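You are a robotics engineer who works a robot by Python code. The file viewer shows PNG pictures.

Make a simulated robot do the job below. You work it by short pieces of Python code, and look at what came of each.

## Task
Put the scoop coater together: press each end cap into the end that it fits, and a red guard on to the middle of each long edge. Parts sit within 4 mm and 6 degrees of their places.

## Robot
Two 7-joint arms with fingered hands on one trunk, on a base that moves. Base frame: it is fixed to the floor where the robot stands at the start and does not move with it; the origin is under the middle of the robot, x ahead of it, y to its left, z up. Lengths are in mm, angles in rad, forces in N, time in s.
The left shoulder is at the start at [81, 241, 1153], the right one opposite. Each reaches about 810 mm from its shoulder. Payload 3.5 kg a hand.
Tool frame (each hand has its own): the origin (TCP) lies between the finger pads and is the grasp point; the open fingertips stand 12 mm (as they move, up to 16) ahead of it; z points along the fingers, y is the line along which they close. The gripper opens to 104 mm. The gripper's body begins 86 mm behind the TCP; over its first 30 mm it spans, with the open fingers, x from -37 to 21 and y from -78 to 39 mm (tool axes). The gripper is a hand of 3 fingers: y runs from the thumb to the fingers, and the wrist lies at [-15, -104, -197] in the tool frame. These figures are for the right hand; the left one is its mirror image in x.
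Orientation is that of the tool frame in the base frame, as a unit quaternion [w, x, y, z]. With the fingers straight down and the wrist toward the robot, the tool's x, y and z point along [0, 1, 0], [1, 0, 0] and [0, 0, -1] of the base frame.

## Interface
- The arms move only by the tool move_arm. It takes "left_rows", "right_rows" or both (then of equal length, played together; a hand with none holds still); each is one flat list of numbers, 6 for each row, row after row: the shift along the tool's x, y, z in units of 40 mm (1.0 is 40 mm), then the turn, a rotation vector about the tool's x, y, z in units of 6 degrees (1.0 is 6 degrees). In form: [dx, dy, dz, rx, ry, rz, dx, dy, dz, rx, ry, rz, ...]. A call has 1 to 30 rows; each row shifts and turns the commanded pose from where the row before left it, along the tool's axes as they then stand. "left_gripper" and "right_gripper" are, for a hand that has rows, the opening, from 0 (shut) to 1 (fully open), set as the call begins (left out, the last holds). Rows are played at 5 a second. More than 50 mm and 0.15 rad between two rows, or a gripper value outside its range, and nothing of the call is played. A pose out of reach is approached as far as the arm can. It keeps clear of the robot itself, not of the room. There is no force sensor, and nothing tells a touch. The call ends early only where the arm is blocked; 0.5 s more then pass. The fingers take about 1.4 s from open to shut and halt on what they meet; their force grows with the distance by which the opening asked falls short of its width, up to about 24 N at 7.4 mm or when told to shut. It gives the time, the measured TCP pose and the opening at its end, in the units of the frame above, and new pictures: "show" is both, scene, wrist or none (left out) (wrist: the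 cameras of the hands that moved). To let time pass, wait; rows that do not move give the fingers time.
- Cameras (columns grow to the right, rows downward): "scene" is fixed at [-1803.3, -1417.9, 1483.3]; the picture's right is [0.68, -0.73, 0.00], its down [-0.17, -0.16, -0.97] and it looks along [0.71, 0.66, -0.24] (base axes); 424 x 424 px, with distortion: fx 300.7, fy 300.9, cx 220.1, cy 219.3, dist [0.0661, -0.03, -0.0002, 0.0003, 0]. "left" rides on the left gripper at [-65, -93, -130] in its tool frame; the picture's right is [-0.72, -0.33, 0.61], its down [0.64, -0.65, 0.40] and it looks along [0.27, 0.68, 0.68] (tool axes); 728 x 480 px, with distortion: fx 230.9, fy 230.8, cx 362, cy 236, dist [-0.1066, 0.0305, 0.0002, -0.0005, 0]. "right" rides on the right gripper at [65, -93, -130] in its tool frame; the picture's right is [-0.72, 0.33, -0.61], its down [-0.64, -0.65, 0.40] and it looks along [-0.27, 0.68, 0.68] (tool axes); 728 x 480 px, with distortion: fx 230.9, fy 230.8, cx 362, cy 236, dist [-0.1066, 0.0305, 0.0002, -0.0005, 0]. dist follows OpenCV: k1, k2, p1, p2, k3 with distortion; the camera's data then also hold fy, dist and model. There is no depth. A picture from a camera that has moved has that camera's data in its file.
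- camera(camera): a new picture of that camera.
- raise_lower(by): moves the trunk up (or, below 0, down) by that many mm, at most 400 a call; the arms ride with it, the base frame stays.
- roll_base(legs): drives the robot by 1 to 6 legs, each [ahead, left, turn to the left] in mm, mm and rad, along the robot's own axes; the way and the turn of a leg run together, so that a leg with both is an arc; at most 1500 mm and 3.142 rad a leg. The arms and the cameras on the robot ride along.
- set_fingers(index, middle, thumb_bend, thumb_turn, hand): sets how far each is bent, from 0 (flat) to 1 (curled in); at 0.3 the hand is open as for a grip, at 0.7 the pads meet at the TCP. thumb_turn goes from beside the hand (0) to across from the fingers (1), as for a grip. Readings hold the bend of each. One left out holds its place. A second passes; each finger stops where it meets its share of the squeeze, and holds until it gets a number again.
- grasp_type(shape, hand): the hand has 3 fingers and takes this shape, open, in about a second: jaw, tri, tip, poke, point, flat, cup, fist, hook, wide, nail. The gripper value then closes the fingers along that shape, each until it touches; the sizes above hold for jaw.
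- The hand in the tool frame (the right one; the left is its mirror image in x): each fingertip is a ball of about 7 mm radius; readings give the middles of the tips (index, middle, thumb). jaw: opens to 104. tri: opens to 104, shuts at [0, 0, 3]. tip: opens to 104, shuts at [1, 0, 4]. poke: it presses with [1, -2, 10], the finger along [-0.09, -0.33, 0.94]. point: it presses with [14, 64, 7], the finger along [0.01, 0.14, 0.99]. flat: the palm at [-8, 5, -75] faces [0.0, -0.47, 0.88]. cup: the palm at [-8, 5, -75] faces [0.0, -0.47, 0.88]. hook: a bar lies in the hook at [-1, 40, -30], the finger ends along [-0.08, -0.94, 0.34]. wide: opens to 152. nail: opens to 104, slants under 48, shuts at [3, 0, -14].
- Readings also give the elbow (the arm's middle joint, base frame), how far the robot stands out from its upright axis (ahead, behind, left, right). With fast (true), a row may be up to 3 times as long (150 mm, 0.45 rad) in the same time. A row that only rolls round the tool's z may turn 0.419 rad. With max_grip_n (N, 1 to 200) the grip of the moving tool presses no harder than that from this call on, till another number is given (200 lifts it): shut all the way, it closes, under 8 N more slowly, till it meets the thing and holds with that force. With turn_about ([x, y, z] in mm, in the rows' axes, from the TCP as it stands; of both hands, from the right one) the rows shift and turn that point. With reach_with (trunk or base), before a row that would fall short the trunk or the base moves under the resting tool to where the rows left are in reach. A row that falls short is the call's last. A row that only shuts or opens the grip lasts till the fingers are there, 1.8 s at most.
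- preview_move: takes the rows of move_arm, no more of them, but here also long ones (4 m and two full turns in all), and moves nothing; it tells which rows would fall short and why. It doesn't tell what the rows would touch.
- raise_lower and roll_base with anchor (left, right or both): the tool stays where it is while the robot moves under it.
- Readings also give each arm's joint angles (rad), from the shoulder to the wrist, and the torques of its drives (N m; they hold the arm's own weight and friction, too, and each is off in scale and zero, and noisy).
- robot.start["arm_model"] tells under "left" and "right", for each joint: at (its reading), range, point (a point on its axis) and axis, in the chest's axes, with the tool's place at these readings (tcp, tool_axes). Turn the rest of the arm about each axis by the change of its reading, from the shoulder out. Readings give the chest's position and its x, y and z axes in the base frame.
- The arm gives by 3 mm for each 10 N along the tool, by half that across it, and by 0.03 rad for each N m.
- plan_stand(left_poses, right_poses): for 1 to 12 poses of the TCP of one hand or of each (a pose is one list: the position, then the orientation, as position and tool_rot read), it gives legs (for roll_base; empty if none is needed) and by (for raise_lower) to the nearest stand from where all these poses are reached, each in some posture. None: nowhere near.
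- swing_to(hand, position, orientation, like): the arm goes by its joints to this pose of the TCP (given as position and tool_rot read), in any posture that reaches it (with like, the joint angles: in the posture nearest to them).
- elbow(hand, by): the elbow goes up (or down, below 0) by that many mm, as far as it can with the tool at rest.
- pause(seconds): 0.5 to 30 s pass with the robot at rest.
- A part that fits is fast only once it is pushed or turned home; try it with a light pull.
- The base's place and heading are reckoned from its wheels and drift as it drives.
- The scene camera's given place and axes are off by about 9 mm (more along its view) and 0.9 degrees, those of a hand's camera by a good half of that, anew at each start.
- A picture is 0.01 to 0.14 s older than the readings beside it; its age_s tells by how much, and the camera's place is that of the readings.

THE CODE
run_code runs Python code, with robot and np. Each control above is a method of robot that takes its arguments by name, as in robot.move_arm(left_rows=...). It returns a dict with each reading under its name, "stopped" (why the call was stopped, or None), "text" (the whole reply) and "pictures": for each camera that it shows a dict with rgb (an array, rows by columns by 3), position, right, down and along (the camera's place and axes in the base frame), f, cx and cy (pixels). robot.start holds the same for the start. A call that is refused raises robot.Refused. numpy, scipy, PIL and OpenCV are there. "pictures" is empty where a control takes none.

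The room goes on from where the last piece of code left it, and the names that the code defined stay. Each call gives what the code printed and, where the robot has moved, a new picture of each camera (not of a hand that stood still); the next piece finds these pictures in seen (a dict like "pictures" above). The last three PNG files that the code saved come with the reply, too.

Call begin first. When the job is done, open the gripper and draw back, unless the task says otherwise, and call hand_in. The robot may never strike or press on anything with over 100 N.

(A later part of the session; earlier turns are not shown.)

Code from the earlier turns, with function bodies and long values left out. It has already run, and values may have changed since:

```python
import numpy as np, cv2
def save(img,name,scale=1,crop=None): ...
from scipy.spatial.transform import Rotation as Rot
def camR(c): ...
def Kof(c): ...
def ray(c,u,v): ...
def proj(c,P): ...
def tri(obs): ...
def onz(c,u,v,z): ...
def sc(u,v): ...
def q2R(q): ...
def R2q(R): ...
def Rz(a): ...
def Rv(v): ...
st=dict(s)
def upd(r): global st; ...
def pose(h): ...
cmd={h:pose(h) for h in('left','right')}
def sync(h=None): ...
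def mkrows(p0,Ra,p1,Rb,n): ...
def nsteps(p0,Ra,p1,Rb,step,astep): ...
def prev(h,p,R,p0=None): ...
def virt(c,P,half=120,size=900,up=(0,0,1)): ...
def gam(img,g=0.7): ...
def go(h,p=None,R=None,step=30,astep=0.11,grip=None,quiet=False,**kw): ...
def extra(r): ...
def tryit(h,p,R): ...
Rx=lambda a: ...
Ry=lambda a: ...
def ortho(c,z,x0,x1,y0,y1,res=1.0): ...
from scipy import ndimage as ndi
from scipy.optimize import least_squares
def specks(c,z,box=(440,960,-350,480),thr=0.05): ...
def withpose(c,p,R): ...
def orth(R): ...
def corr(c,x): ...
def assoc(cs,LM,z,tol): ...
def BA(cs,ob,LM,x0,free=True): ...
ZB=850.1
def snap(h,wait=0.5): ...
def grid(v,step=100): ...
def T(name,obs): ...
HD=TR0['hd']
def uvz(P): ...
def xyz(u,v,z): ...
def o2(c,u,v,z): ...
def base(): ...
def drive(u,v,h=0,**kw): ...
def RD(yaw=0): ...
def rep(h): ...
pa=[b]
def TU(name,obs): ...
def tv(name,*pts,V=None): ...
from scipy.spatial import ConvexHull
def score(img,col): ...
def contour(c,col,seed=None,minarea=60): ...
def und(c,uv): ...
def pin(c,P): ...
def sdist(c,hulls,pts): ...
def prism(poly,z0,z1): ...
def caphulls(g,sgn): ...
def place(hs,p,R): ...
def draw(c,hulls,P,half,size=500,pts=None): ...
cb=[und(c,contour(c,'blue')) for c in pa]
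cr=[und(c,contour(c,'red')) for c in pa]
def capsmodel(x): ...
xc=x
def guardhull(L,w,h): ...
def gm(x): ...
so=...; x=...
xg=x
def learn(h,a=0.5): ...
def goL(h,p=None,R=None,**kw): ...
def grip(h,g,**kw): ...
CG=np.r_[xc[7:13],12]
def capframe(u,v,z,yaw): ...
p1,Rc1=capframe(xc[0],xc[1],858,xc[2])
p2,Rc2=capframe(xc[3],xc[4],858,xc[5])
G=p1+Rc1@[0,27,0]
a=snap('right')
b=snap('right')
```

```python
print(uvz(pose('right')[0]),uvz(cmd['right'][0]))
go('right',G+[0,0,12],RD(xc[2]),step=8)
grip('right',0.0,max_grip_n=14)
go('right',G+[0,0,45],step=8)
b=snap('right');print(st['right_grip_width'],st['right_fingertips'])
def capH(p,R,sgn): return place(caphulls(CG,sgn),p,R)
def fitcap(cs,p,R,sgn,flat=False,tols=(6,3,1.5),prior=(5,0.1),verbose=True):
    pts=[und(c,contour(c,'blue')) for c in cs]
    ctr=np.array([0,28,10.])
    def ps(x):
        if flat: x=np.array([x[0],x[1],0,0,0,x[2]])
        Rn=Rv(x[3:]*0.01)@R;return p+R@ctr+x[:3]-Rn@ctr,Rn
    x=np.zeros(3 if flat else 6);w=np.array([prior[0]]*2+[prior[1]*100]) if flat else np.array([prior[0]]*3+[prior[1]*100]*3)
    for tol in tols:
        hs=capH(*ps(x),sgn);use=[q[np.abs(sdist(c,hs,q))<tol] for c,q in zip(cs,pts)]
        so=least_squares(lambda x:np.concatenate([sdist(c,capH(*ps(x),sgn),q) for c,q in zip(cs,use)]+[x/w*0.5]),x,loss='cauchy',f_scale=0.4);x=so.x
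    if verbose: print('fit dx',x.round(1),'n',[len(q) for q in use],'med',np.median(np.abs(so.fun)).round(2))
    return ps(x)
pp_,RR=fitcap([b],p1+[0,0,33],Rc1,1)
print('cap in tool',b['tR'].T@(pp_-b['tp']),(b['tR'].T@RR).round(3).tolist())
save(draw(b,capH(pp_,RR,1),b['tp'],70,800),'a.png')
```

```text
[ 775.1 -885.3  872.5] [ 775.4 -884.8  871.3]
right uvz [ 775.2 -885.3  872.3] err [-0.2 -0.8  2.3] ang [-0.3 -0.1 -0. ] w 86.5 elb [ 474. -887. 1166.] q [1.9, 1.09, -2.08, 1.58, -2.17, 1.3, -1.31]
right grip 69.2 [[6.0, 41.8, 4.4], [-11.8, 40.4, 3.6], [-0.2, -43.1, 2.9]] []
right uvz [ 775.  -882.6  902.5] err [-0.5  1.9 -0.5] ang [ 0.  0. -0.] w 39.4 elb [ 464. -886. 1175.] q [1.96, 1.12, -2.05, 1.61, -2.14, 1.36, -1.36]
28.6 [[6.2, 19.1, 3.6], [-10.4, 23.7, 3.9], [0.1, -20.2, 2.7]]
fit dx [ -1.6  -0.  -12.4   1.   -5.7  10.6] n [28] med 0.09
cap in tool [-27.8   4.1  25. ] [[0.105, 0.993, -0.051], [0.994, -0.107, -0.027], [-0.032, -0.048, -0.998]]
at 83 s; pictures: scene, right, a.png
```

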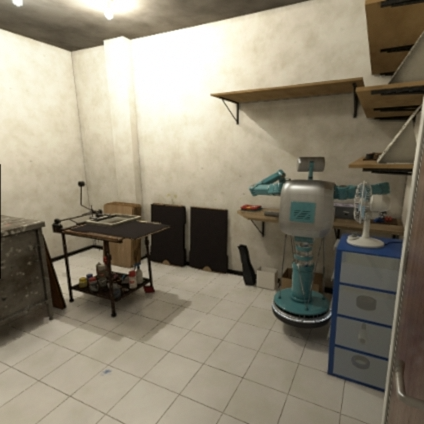

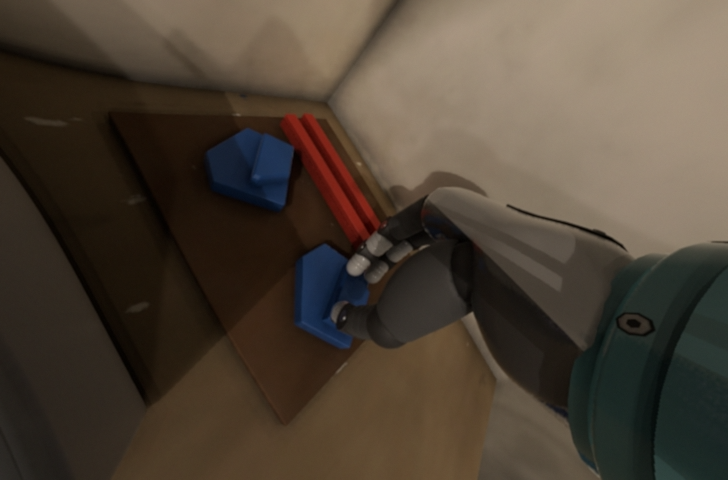

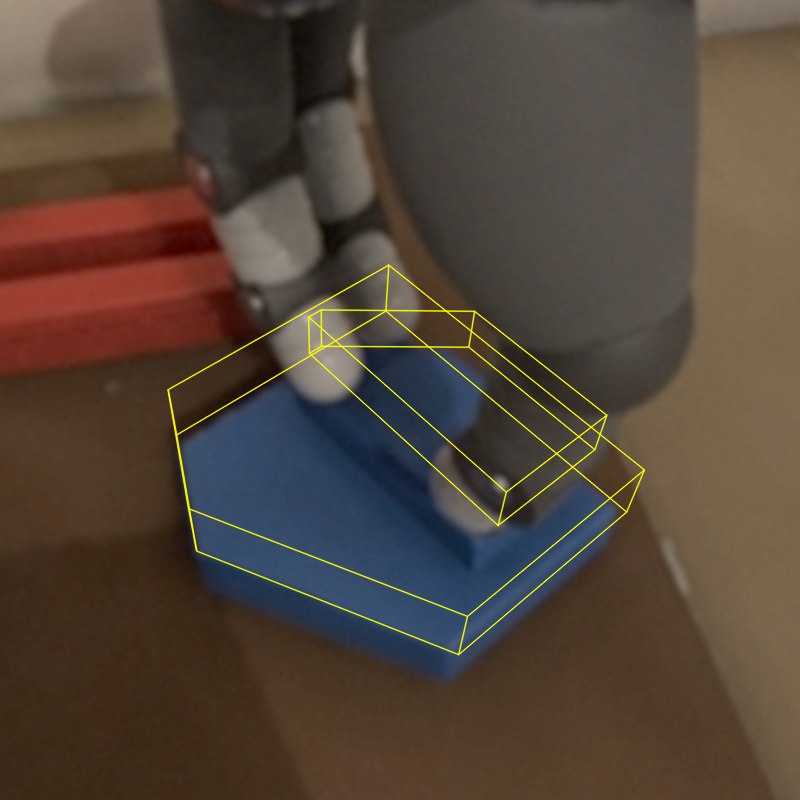

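```python
grip('right',0.82)
a=snap('right')
p1,Rc1=fitcap([a],p1,Rc1,1,flat=True,tols=(10,5,2))
def yawof(R): return float(np.arctan2(R[1,0],R[0,0])-HD)
print(uvz(p1),yawof(Rc1))
G=p1+Rc1@[0,27,0]
go('right',G+[0,0,30],RD(yawof(Rc1)),step=8)
for z in(16,12,10,8):
    go('right',G+[0,0,z],step=5);print(st['right_joint torques'],st['right_fingertips'])
b=snap('right')
save(np.hstack([draw(c,capH(p1,Rc1,1),G+[0,0,10],70,700) for c in(a,b)]),'a.png')
```

```text
right grip 84.8 [[6.5, 49.1, 3.4], [-11.0, 48.8, 3.4], [0.4, -49.4, 2.9]] []
fit dx [ 0.3 -3.9  9.5] n [213] med 0.29
[ 751.2 -901.7  858. ] -1.0555714992287006
right uvz [ 774.  -888.3  885.8] err [-0.7  0.1 -2.2] ang [ 0.1  0.2 -0.1] w 84.8 elb [ 457. -891. 1173.] q [1.93, 1.14, -2.07, 1.62, -2.18, 1.27, -1.43]
right uvz [ 775.6 -888.2  874.6] err [1.  0.2 0.6] ang [ 0.1  0.  -0.1] w 84.7 elb [ 461. -891. 1165.] q [1.9, 1.13, -2.07, 1.61, -2.2, 1.25, -1.4]
[10.32, -1.43, 4.73, -0.96, -0.5, 0.19, 0.01] [[6.5, 49.1, 3.4], [-11.0, 48.8, 3.4], [0.4, -51.0, 2.8]]
right uvz [ 775.9 -888.2  872.5] err [1.3 0.2 2.5] ang [-0.3 -0.2 -0.2] w 84.8 elb [ 463. -890. 1166.] q [1.89, 1.13, -2.07, 1.6, -2.2, 1.24, -1.4]
[8.99, -1.28, 3.76, -0.91, -0.3, 0.18, 0.03] [[6.5, 49.1, 3.4], [-10.3, 49.8, 4.4], [0.4, -51.0, 2.8]]
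right uvz [ 774.9 -886.4  869.8] err [0.2 2.  1.8] ang [-0.5 -0.3 -0.1] w 84.8 elb [ 464. -887. 1167.] q [1.89, 1.13, -2.07, 1.61, -2.22, 1.24, -1.39]
[7.89, -0.03, 3.07, -0.84, 0.03, 0.17, 0.01] [[6.5, 49.1, 3.4], [-10.3, 49.8, 4.4], [0.2, -49.8, 2.2]]
right uvz [ 775.1 -886.7  869.6] err [0.5 1.7 3.6] ang [-0.6 -0.4 -0.1] w 84.8 elb [ 465. -890. 1164.] q [1.89, 1.13, -2.07, 1.6, -2.22, 1.24, -1.39]
[6.9, -0.77, 2.45, -1.39, 0.24, -0.05, 0.0] [[6.5, 49.1, 3.4], [-10.3, 49.8, 4.4], [-0.2, -51.6, 2.5]]
at 90 s; pictures: scene, right, a.png
```

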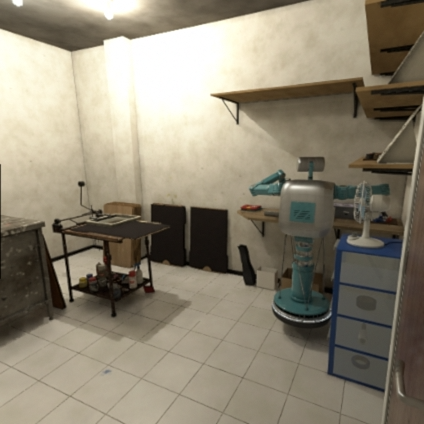

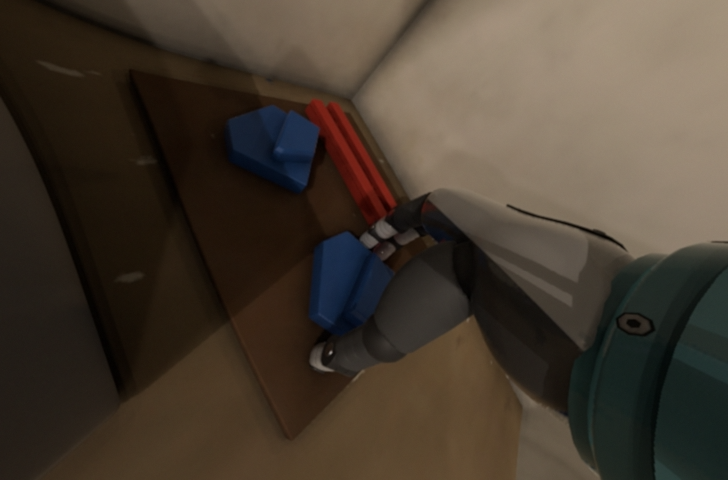

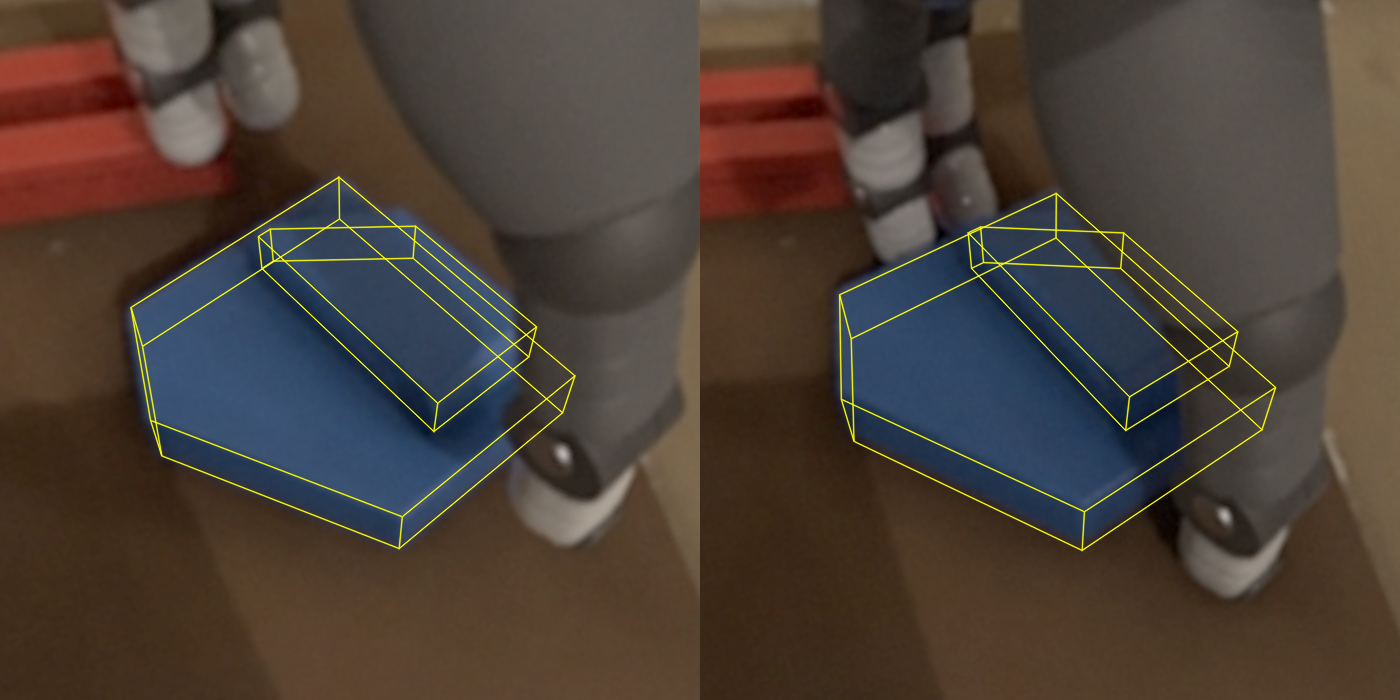

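```python
go('right',G+[0,0,10],step=5)
grip('right',0.0,max_grip_n=14)
a=snap('right',1.0);print(st['right_grip_width'],st['right_fingertips'],st['right_bend'])
for z in(13,16,20):
    go('right',G+[0,0,z],step=2);print(st['right_fingertips'])
b=snap('right');print(st['right_grip_width'])
save(np.hstack([gam(virt(c,G+[0,0,10],60,750)['rgb'],0.55) for c in(a,b)]),'a.png')
```

```text
right uvz [ 775.  -886.6  870. ] err [0.3 1.8 2. ] ang [-0.6 -0.4 -0.1] w 85.2 elb [ 464. -891. 1165.] q [1.89, 1.13, -2.07, 1.61, -2.22, 1.25, -1.39]
right grip 74.6 [[5.4, 43.5, 3.8], [-11.6, 47.6, 4.9], [-0.2, -44.7, 3.7]] []
66.7 [[6.6, 41.2, 3.9], [-11.0, 41.6, 2.8], [-0.6, -41.6, 2.7]] [0.44, 0.44, 0.45, 0.99]
right uvz [ 775.  -886.8  870.6] err [ 0.4  1.6 -0.4] ang [-0.2 -0.  -0.1] w 64.3 elb [ 464. -892. 1164.] q [1.89, 1.13, -2.07, 1.6, -2.21, 1.24, -1.4]
[[5.8, 39.9, 4.1], [-10.6, 41.2, 4.1], [1.0, -38.4, 3.6]]
right uvz [ 775.8 -887.   873.3] err [ 1.1  1.4 -0.7] ang [ 0.   0.  -0.1] w 64.2 elb [ 462. -893. 1167.] q [1.9, 1.13, -2.07, 1.61, -2.2, 1.25, -1.4]
[[5.8, 39.9, 4.1], [-10.6, 41.2, 4.1], [1.0, -38.4, 3.6]]
right uvz [ 774.  -886.3  877. ] err [-0.6  2.1 -1. ] ang [ 0.   0.  -0.1] w 64.2 elb [ 463. -890. 1167.] q [1.9, 1.14, -2.06, 1.61, -2.19, 1.26, -1.41]
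[[5.8, 39.9, 4.1], [-10.6, 41.2, 4.1], [1.0, -38.4, 3.6]]
64.2
at 94 s; pictures: scene, right, a.png
```

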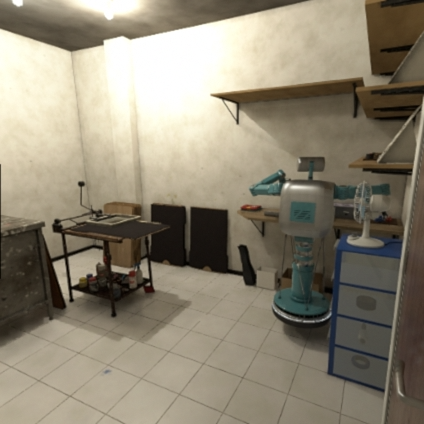

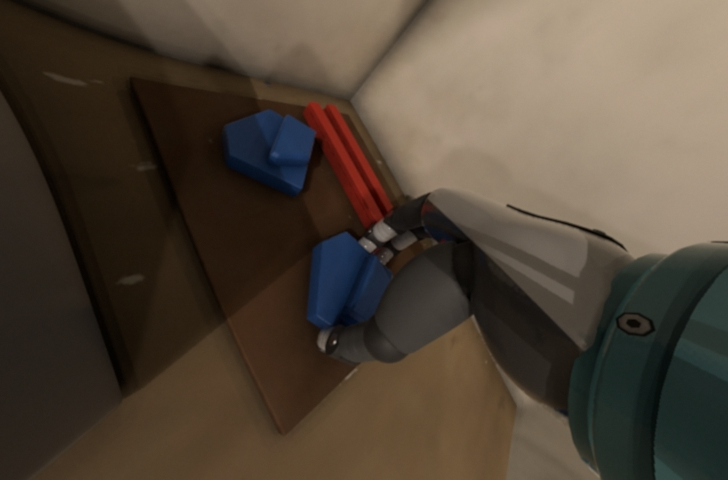

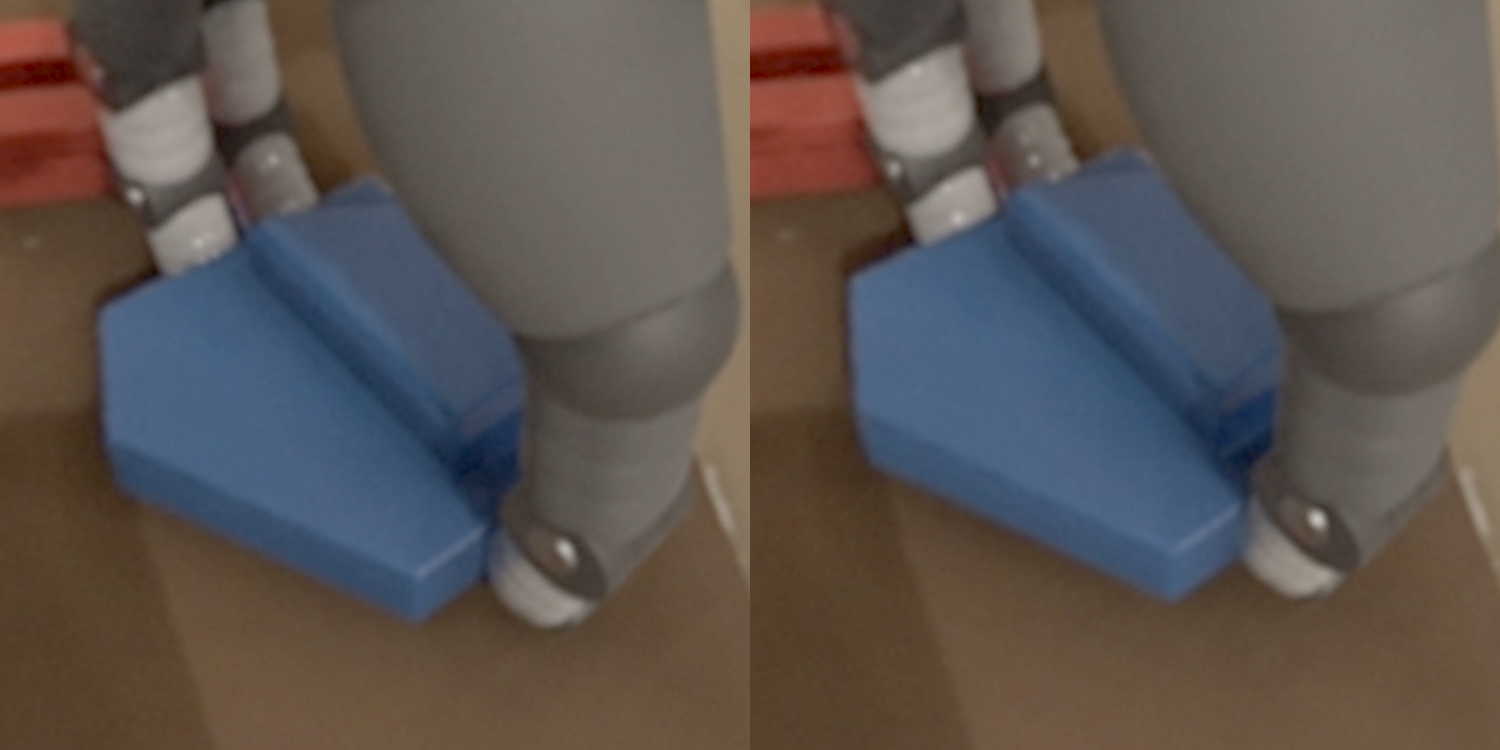

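```python
goL('right',G+[0,0,80],step=15)
goL('right',xyz(670,-860,950),step=25)
goL('right',xyz(640,-400,930),RD(-0.6),step=30)
goL('left',xyz(640,-170,1000),RD(-0.5))
a=snap('right');b=snap('left')
save(np.hstack([gam(virt(c,pose('right')[0],70,750)['rgb'],0.6) for c in(a,b)]),'a.png')
```

```text
right uvz [ 775.3 -887.8  938. ] err [0.7 0.6 0. ] ang [ 0.1  0.1 -0.1] w 64.2 elb [ 452. -896. 1188.] q [2.07, 1.17, -2.06, 1.65, -2.12, 1.37, -1.51]
right uvz [ 670.7 -859.9  949.5] err [ 0.7  0.1 -0.5] ang [-0.1 -0.2 -0. ] w 64.7 elb [ 370. -925. 1165.] q [2.14, 1.47, -2.02, 2.14, -2.2, 1.61, -1.41]
right uvz [ 639.4 -399.8  930.9] err [-0.6  0.2  0.9] ang [ 0.2  0.2 -0. ] w 65.5 elb [ 607. -607. 1228.] q [2.01, 0.03, -1.88, 2.01, -1.8, 1.72, -0.58]
left uvz [ 640.  -169.  1000.7] err [0.  1.  0.7] ang [-0.   0.4  0.3] w 104.1 elb [ 432.  125. 1104.] q [1.18, 1.19, -0.74, 2.46, 1.27, -1.4, 0.66]
at 104 s; pictures: scene, right, left, a.png
```

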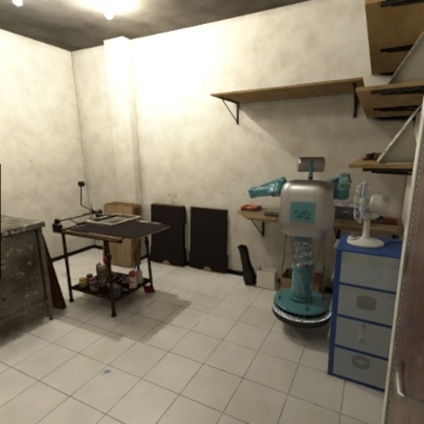

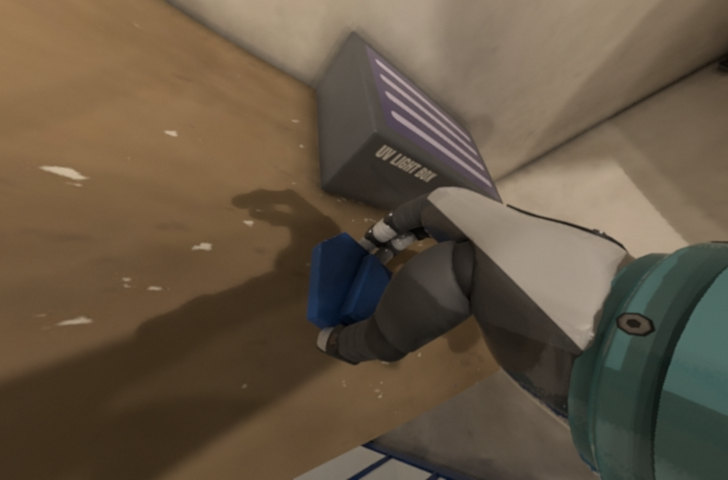

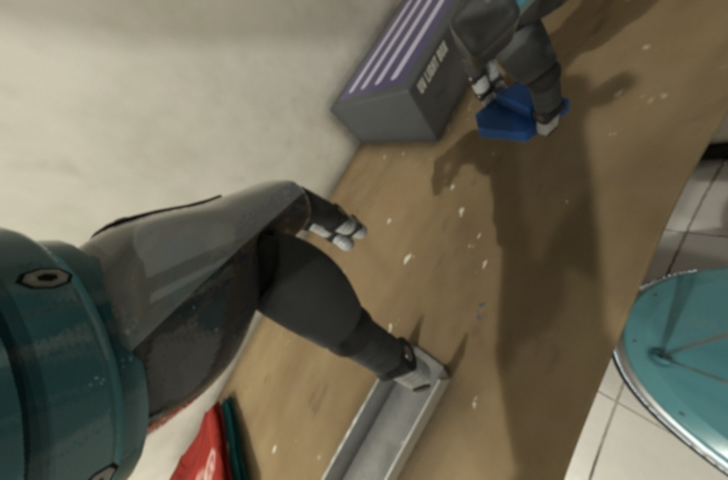

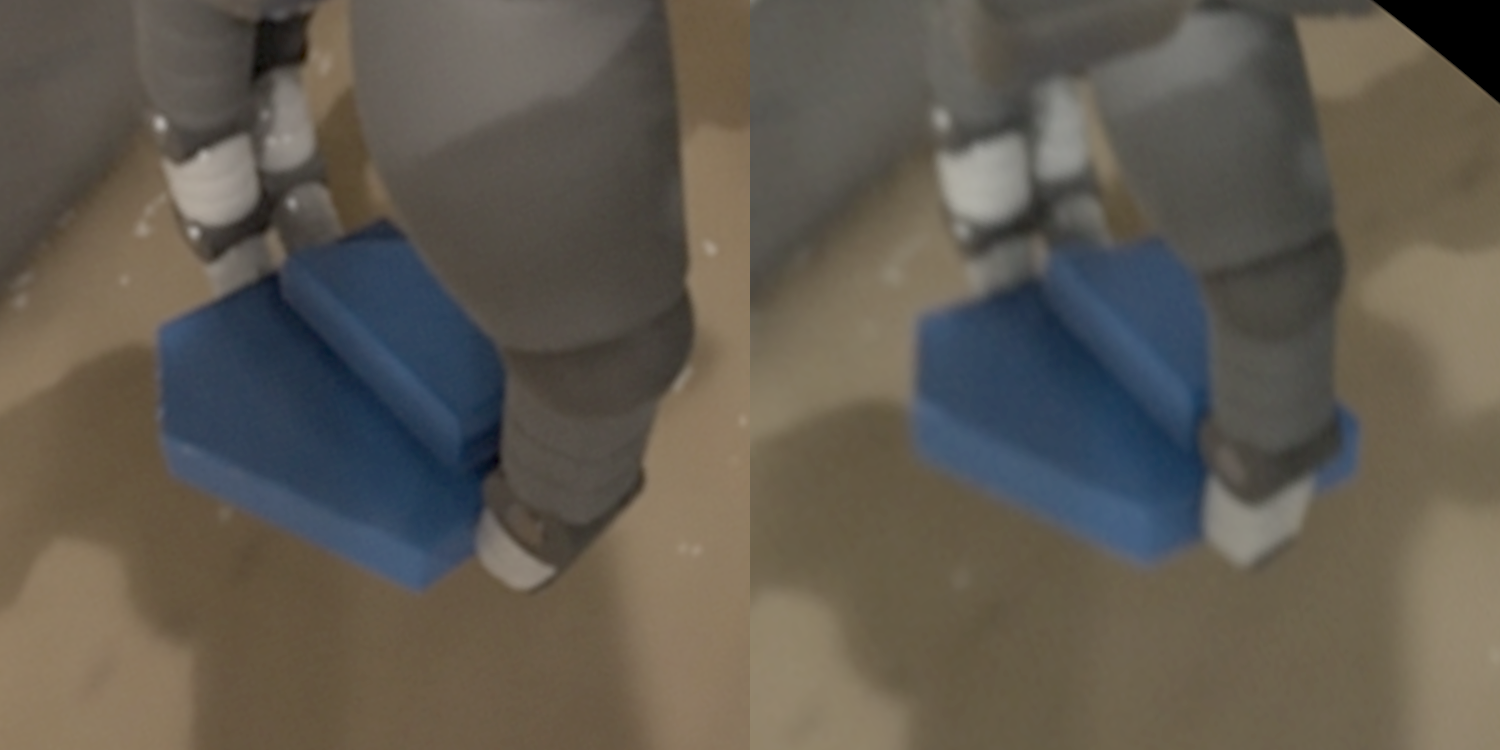

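```python
goL('left',xyz(720,-60,1060),RD(0))
goL('right',xyz(650,-330,890),RD(-0.6))
for z in(870,864,861.5): go('right',xyz(650,-330,z),step=5)
grip('right',0.85)
goL('right',xyz(650,-330,930),step=15)
a=snap('right')
cap1=fitcap([a],xyz(650,-330,ZB)-Rz(HD-0.6)@[0,27,0],Rz(HD-0.6),1,flat=True);print(uvz(cap1[0]),yawof(cap1[1]))
goL('right',xyz(680,-600,990),RD(-0.65))
goL('right',xyz(720,-880,1000),RD(-0.65))
G=p2+Rc2@[0,27,0];print(uvz(G))
prev('right',G+[0,0,60],RD(xc[5]));prev('right',G+[0,0,10],RD(xc[5]))
save(draw(a,capH(*cap1,1),cap1[0]+cap1[1]@[0,30,10],70,700),'a.png')
```

```text
left uvz [ 719.3  -61.4 1059.8] err [-0.7 -1.4 -0.2] ang [-0.3 -0.2 -0. ] w 104.1 elb [ 439.  129. 1121.] q [1.32, 1.19, -0.69, 2.12, 1.21, -1.61, 0.76]
right uvz [ 650.1 -329.8  891.6] err [0.1 0.2 1.6] ang [ 0.2  0.2 -0. ] w 65.3 elb [ 604. -554. 1151.] q [1.75, -0.16, -1.79, 1.7, -1.99, 1.85, -0.7]
right uvz [ 650.9 -330.1  868.7] err [ 0.9 -0.1 -1.3] ang [-0.1 -0.2 -0. ] w 65.3 elb [ 602. -555. 1109.] q [1.61, -0.15, -1.76, 1.67, -2.14, 1.92, -0.74]
right uvz [ 651.1 -330.6  864.1] err [ 1.1 -0.6  0.1] ang [-0.1 -0.2 -0. ] w 65.3 elb [ 604. -555. 1104.] q [1.59, -0.15, -1.75, 1.67, -2.16, 1.93, -0.75]
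right uvz [ 651.1 -329.7  861.4] err [ 1.1  0.3 -0.1] ang [-0.1 -0.3 -0. ] w 65.3 elb [ 603. -555. 1104.] q [1.58, -0.15, -1.75, 1.67, -2.17, 1.92, -0.74]
right grip 90.3 [[6.2, 50.6, 3.0], [-10.9, 55.9, 3.9], [0.7, -51.6, 3.3]] []
right uvz [ 650.8 -329.9  929. ] err [ 0.8  0.1 -1. ] ang [-0.1 -0.3 -0. ] w 88.8 elb [ 608. -555. 1141.] q [1.7, -0.14, -1.63, 1.72, -2.05, 2.02, -0.78]
fit dx [-1.  -0.8  1.3] n [199] med 0.22
[ 633.9 -353.   850.1] -0.5872341837420809
right uvz [ 680.2 -599.1  990.1] err [0.2 0.9 0.1] ang [-0.   0.1  0.3] w 88.8 elb [ 524. -814. 1262.] q [2.25, 0.74, -1.99, 2.31, -1.88, 1.63, -0.98]
right uvz [ 721.6 -881.  1001.6] err [ 1.6 -1.   1.6] ang [-0.   0.1  0.3] w 88.8 elb [ 368. -925. 1176.] q [2.29, 1.46, -2.02, 1.93, -2.06, 1.36, -2.0]
[ 905.  -887.5  858. ]
every row is in reach
right fingertips at the last pose, as now bent (base frame): [[1168.0, -608.0, 913.0], [1162.0, -624.0, 913.0], [1070.0, -576.0, 914.0]]
every row is in reach
right fingertips at the last pose, as now bent (base frame): [[1168.0, -608.0, 864.0], [1161.0, -624.0, 864.0], [1069.0, -576.0, 865.0]]
at 117 s; pictures: scene, right, left, a.png
```

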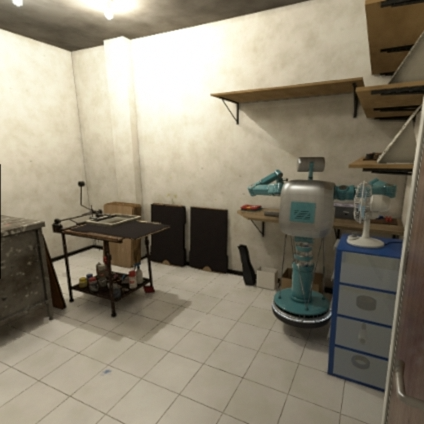

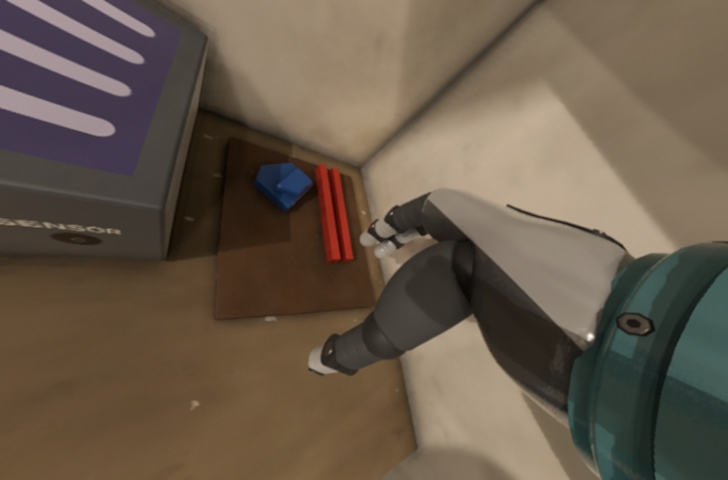

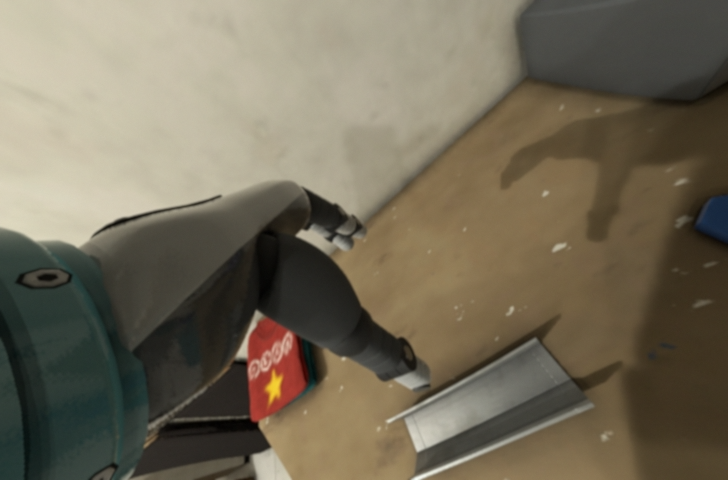

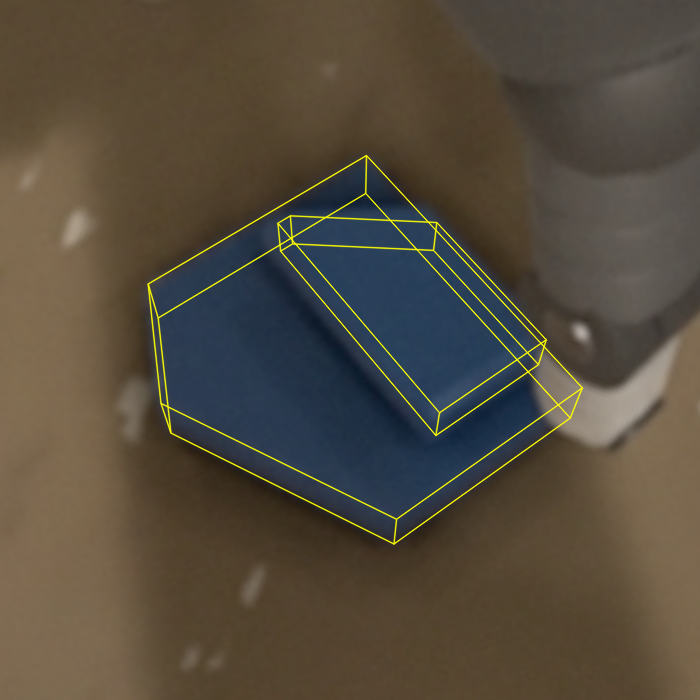

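```python
goL('right',G+[0,0,120],RD(xc[5]),grip=0.8)
goL('right',G+[0,0,50],RD(xc[5]),step=15)
a=snap('right')
p2,Rc2=fitcap([a],p2,Rc2,-1,flat=True);print(uvz(p2),yawof(Rc2))
G=p2+Rc2@[0,27,0]
goL('right',G+[0,0,25],RD(yawof(Rc2)),step=8)
for z in(16,13,11.5):
    go('right',G+[0,0,z],step=5);print(st['right_joint torques'])
b=snap('right')
save(np.hstack([draw(c,capH(p2,Rc2,-1),G+[0,0,10],70,700) for c in(a,b)]),'a.png')
```

```text
right uvz [ 905.  -886.1  977.6] err [ 0.   1.5 -0.4] ang [ 0.   0.4 -0.1] w 83.7 elb [ 534. -830. 1205.] q [2.0, 0.8, -2.05, 0.94, -1.75, 1.0, -2.24]
right uvz [ 904.9 -887.1  908.2] err [-0.1  0.4  0.2] ang [-0.2  0.2 -0.1] w 83.7 elb [ 541. -826. 1168.] q [1.86, 0.79, -2.06, 0.92, -1.8, 0.87, -2.16]
fit dx [ 1.6 -1.  -0.2] n [200] med 0.35
[ 889.7 -910.4  858. ] -0.656574841674793
right uvz [ 904.5 -890.   881.7] err [-1.7 -1.  -1.3] ang [ 0.1 -0.2 -0. ] w 83.7 elb [ 543. -820. 1157.] q [1.8, 0.78, -2.06, 0.88, -1.8, 0.82, -2.15]
right uvz [ 905.5 -888.7  873.9] err [-0.7  0.3 -0.1] ang [ 0.  -0.1 -0. ] w 83.7 elb [ 546. -822. 1150.] q [1.78, 0.77, -2.05, 0.87, -1.8, 0.8, -2.14]
[14.58, -0.33, 3.35, -2.45, -0.35, -0.36, 0.02]
right uvz [ 906.3 -888.3  870.7] err [ 0.1  0.6 -0.3] ang [ 0.  -0.1 -0. ] w 83.7 elb [ 549. -821. 1152.] q [1.77, 0.77, -2.05, 0.86, -1.8, 0.79, -2.14]
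[14.24, -0.45, 3.4, -2.41, -0.3, -0.38, 0.03]
right uvz [ 906.4 -888.4  870.2] err [0.2 0.5 0.7] ang [ 0.  -0.1 -0. ] w 83.6 elb [ 547. -818. 1150.] q [1.77, 0.77, -2.05, 0.86, -1.8, 0.79, -2.14]
[13.55, -0.07, 2.9, -1.66, -0.19, -0.25, 0.01]
at 124 s; pictures: scene, right, a.png
```

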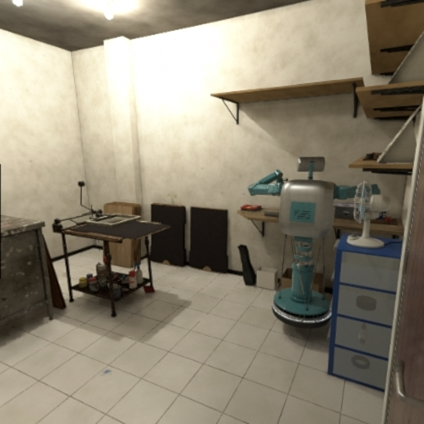

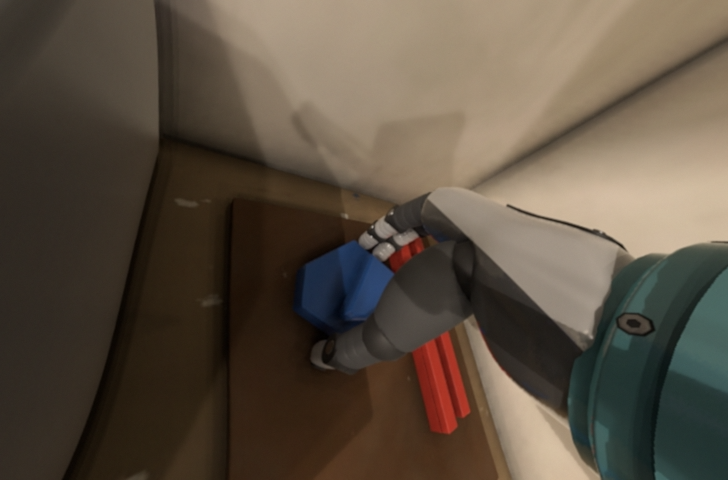

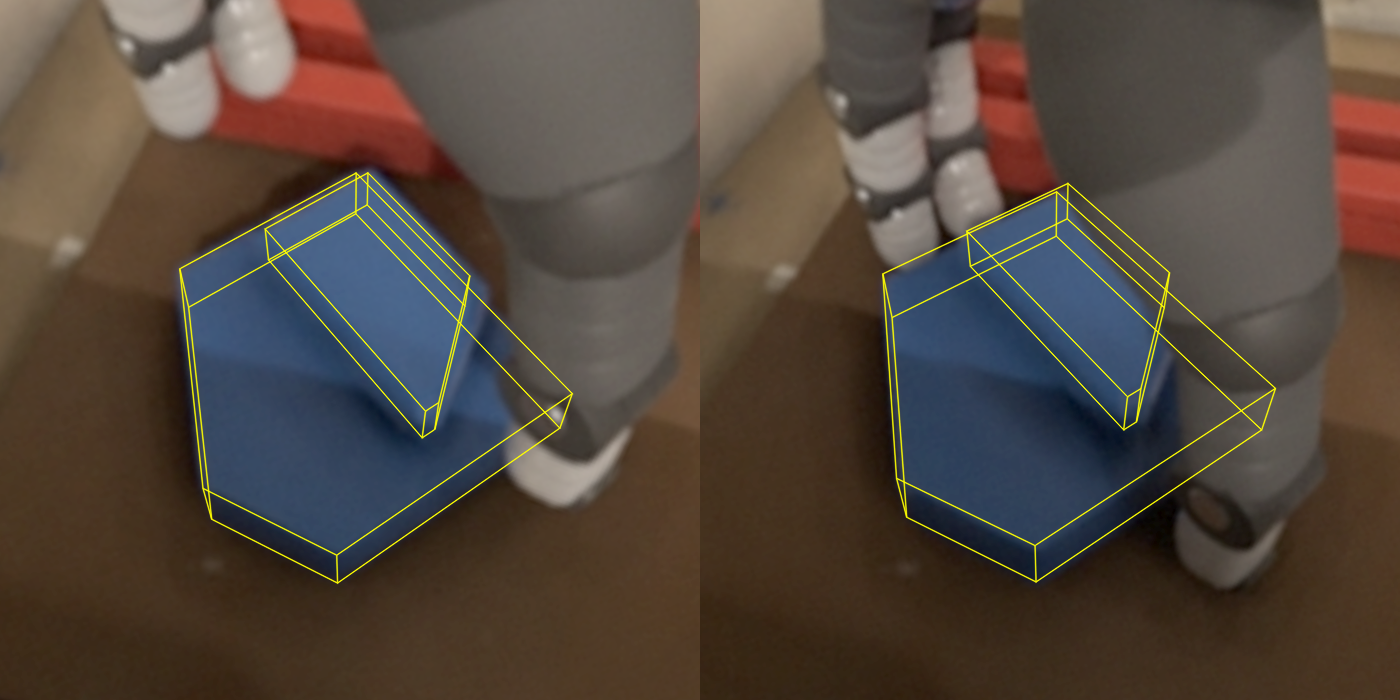

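```python
grip('right',0.0,max_grip_n=14)
upd(robot.pause(seconds=1.5));print(st['right_grip_width'])
go('right',G+[0,0,13],step=1);go('right',G+[0,0,20],step=2)
upd(robot.pause(seconds=0.5));print(st['right_grip_width'])
if st['right_grip_width']>60:
    goL('right',G+[0,0,70],step=12)
b=snap('right');print(st['right_grip_width'])
```

```text
right grip 72.1 [[6.3, 41.3, 4.2], [-10.7, 41.7, 3.5], [0.1, -44.8, 2.6]] []
65.8
right uvz [ 906.  -888.4  870.4] err [-0.2  0.5 -0.6] ang [ 0.2 -0.1 -0. ] w 65.4 elb [ 546. -819. 1150.] q [1.77, 0.77, -2.06, 0.87, -1.81, 0.79, -2.14]
right uvz [ 905.2 -888.7  877. ] err [-1.   0.3 -1. ] ang [ 0.2 -0.1 -0. ] w 65.2 elb [ 547. -822. 1155.] q [1.78, 0.78, -2.05, 0.88, -1.81, 0.81, -2.14]
65.2
right uvz [ 905.7 -887.6  928.8] err [-0.5  1.3  0.8] ang [ 0.2 -0.1 -0. ] w 65.2 elb [ 538. -829. 1177.] q [1.89, 0.8, -2.03, 0.93, -1.8, 0.91, -2.18]
65.2
at 131 s; pictures: scene, right
```

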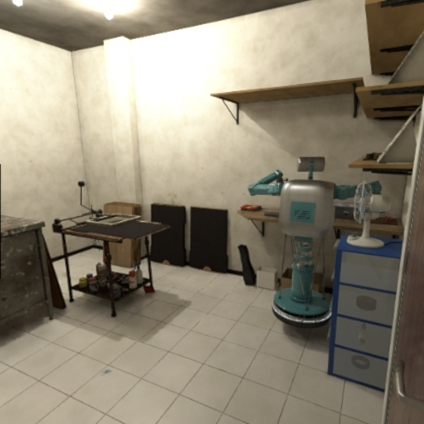

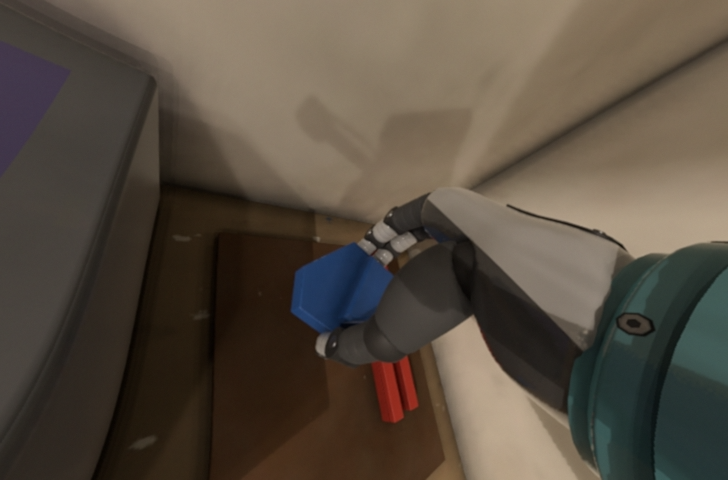

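```python
goL('right',xyz(680,-870,950),step=25)
goL('right',xyz(650,-450,930),RD(-0.6),step=30)
goL('right',xyz(650,-450,885),RD(-0.6),step=15)
for z in(870,864,861.5): go('right',xyz(650,-450,z),step=5)
grip('right',0.85)
goL('right',xyz(650,-450,930),step=15)
a=snap('right')
cap2=fitcap([a],xyz(650,-450,ZB)-Rz(HD-0.6)@[0,27,0],Rz(HD-0.6),-1,flat=True);print(uvz(cap2[0]),yawof(cap2[1]))
goL('right',xyz(680,-600,990),RD(-0.8))
goL('right',xyz(740,-880,1000),RD(-1.2))
goL('right',xyz(760,-920,980),RD(-np.pi/2))
prev('right',xyz(875,-951,920),RD(-np.pi/2));prev('right',xyz(875,-977,870),RD(-np.pi/2))
```

```text
right uvz [ 680.6 -870.9  949.4] err [ 0.6 -0.9 -0.6] ang [ 0.1 -0.2 -0. ] w 65.2 elb [ 330. -934. 1150.] q [2.18, 1.61, -2.04, 2.12, -2.2, 1.32, -1.89]
right uvz [ 649.  -449.2  929.2] err [-1.   0.8 -0.8] ang [-0.1  0.3 -0.5] w 64.5 elb [ 605. -659. 1223.] q [2.01, 0.2, -1.89, 2.12, -1.86, 1.73, -0.63]
right uvz [ 651.6 -451.1  883.8] err [ 1.6 -1.1 -1.2] ang [ 0.2 -0.2  0.4] w 64.5 elb [ 609. -655. 1199.] q [1.92, 0.17, -1.99, 2.11, -1.99, 1.68, -0.58]
right uvz [ 650.2 -450.1  870.4] err [ 0.2 -0.1  0.4] ang [ 0.1 -0.1  0.1] w 64.5 elb [ 614. -654. 1188.] q [1.89, 0.16, -2.01, 2.09, -2.02, 1.67, -0.56]
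right uvz [ 649.9 -449.7  863.8] err [-0.1  0.3 -0.2] ang [ 0.1 -0.1  0.1] w 64.5 elb [ 614. -651. 1181.] q [1.88, 0.16, -2.02, 2.09, -2.03, 1.67, -0.56]
right uvz [ 650.4 -449.3  862.3] err [0.4 0.7 0.8] ang [ 0.1 -0.1  0.2] w 64.4 elb [ 612. -649. 1181.] q [1.88, 0.16, -2.03, 2.09, -2.04, 1.66, -0.56]
right grip 90.5 [[6.2, 50.9, 4.0], [-9.9, 53.6, 4.2], [0.6, -52.2, 3.1]] []
right uvz [ 649.  -449.8  928.4] err [-1.   0.2 -1.6] ang [-0.4  0.1  0.2] w 89.4 elb [ 605. -662. 1224.] q [2.01, 0.2, -1.89, 2.13, -1.87, 1.73, -0.63]
fit dx [-2.1  1.6 -1.7] n [200] med 0.26
[ 632.8 -469.9  850.1] -0.6171897708531242
right uvz [ 680.3 -599.4  991.5] err [0.3 0.6 1.5] ang [-0.2  0.2  0.2] w 89.4 elb [ 540. -801. 1252.] q [2.2, 0.7, -1.93, 2.26, -1.82, 1.74, -0.86]
right uvz [ 739.5 -879.5  999. ] err [-0.5  0.5 -1. ] ang [-0.1 -0.1 -0.1] w 89.4 elb [ 433. -899. 1202.] q [2.23, 1.22, -2.04, 1.78, -2.05, 1.63, -1.43]
right uvz [ 759.3 -920.6  979.3] err [-0.7 -0.6 -0.7] ang [-0.1 -0.1 -0. ] w 89.4 elb [ 476. -879. 1210.] q [2.16, 1.06, -2.1, 1.46, -1.96, 1.66, -1.23]
right hand would fall short: row 4 (row 4: the arm is stretched; short by 8.0 mm and 0.0 rad; the last pose is in reach with the trunk moved by -50.0 mm; with reach_with the robot looks for a place from which the rows are in reach)
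right fingertips at the last pose, as now bent (base frame): [[1128.0, -712.0, 916.0], [1112.0, -717.0, 916.0], [1094.0, -615.0, 917.0]]
right hand would fall short: row 5 (row 5: the arm is stretched; short by 27.0 mm and 0.0 rad; the last pose is in reach with the trunk moved by -50.0 mm; with reach_with the robot looks for a place from which the rows are in reach)
right fingertips at the last pose, as now bent (base frame): [[1136.0, -736.0, 866.0], [1120.0, -742.0, 866.0], [1101.0, -639.0, 867.0]]
at 149 s; pictures: scene, right
```

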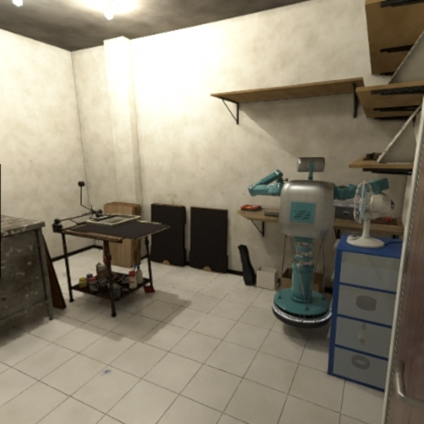

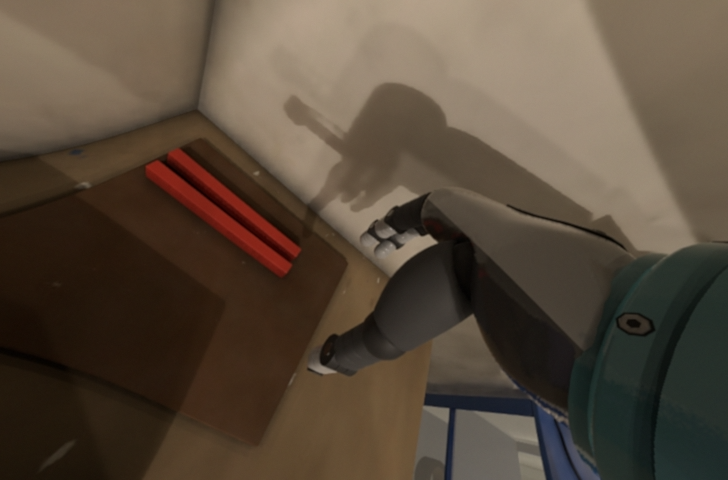

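```python
drive(290,-405,0)
goL('right',xyz(840,-940,950),RD(-np.pi/2),grip=0.3)
a=snap('right')
goL('right',xyz(870,-950,920),RD(-np.pi/2),step=15)
b=snap('right')
GD=(167.5,12.5,17.0)
def gH(p,R): return place(guardhull(*GD),p,R)
def fitflatg(cs,x0,z,tols=(8,4,1.5)):
    pts=[und(c,contour(c,'red')) for c in cs];x=np.array(x0,float).ravel()
    mk=lambda x:sum([gH(xyz(a,b,z),Rz(HD+c*0.01)) for a,b,c in x.reshape(-1,3)],[])
    xi=x.copy()
    for tol in tols:
        hs=mk(x);use=[q[np.abs(sdist(c,hs,q))<tol] for c,q in zip(cs,pts)]
        so=least_squares(lambda x:np.concatenate([sdist(c,mk(x),q) for c,q in zip(cs,use)]+[(x-xi)*0.02]),x,loss='cauchy',f_scale=0.5);x=so.x
    print(x.reshape(-1,3).round(2).tolist(),[len(q) for q in use],np.median(np.abs(so.fun)).round(2));return x.reshape(-1,3),mk(x)
gx,hs=fitflatg([a,b],[[874.4,-951,0],[877,-977,1]],858.5)
save(np.hstack([draw(c,hs,xyz(875,-960,865),100,750) for c in(a,b)]),'a.png')
```

```text
base [286.795, -395.85, -0.008] [387.1, -298.5, 0.279] None []
right uvz [ 839.4 -941.4  951.1] err [-0.6 -1.4  1.1] ang [ 0.1 -0.  -0.1] w 51.8 elb [ 553. -872. 1196.] q [2.05, 0.97, -2.1, 1.27, -1.95, 1.55, -1.26]
right uvz [ 871.  -949.2  919.9] err [ 1.   0.8 -0.1] ang [ 0.1 -0.  -0.1] w 29.2 elb [ 584. -850. 1180.] q [1.92, 0.85, -2.08, 1.03, -1.92, 1.44, -1.33]
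[[875.02, -953.28, 3.22], [877.05, -977.94, 1.97]] [259, 225] 0.62
at 153 s; pictures: scene, right, left, a.png
```

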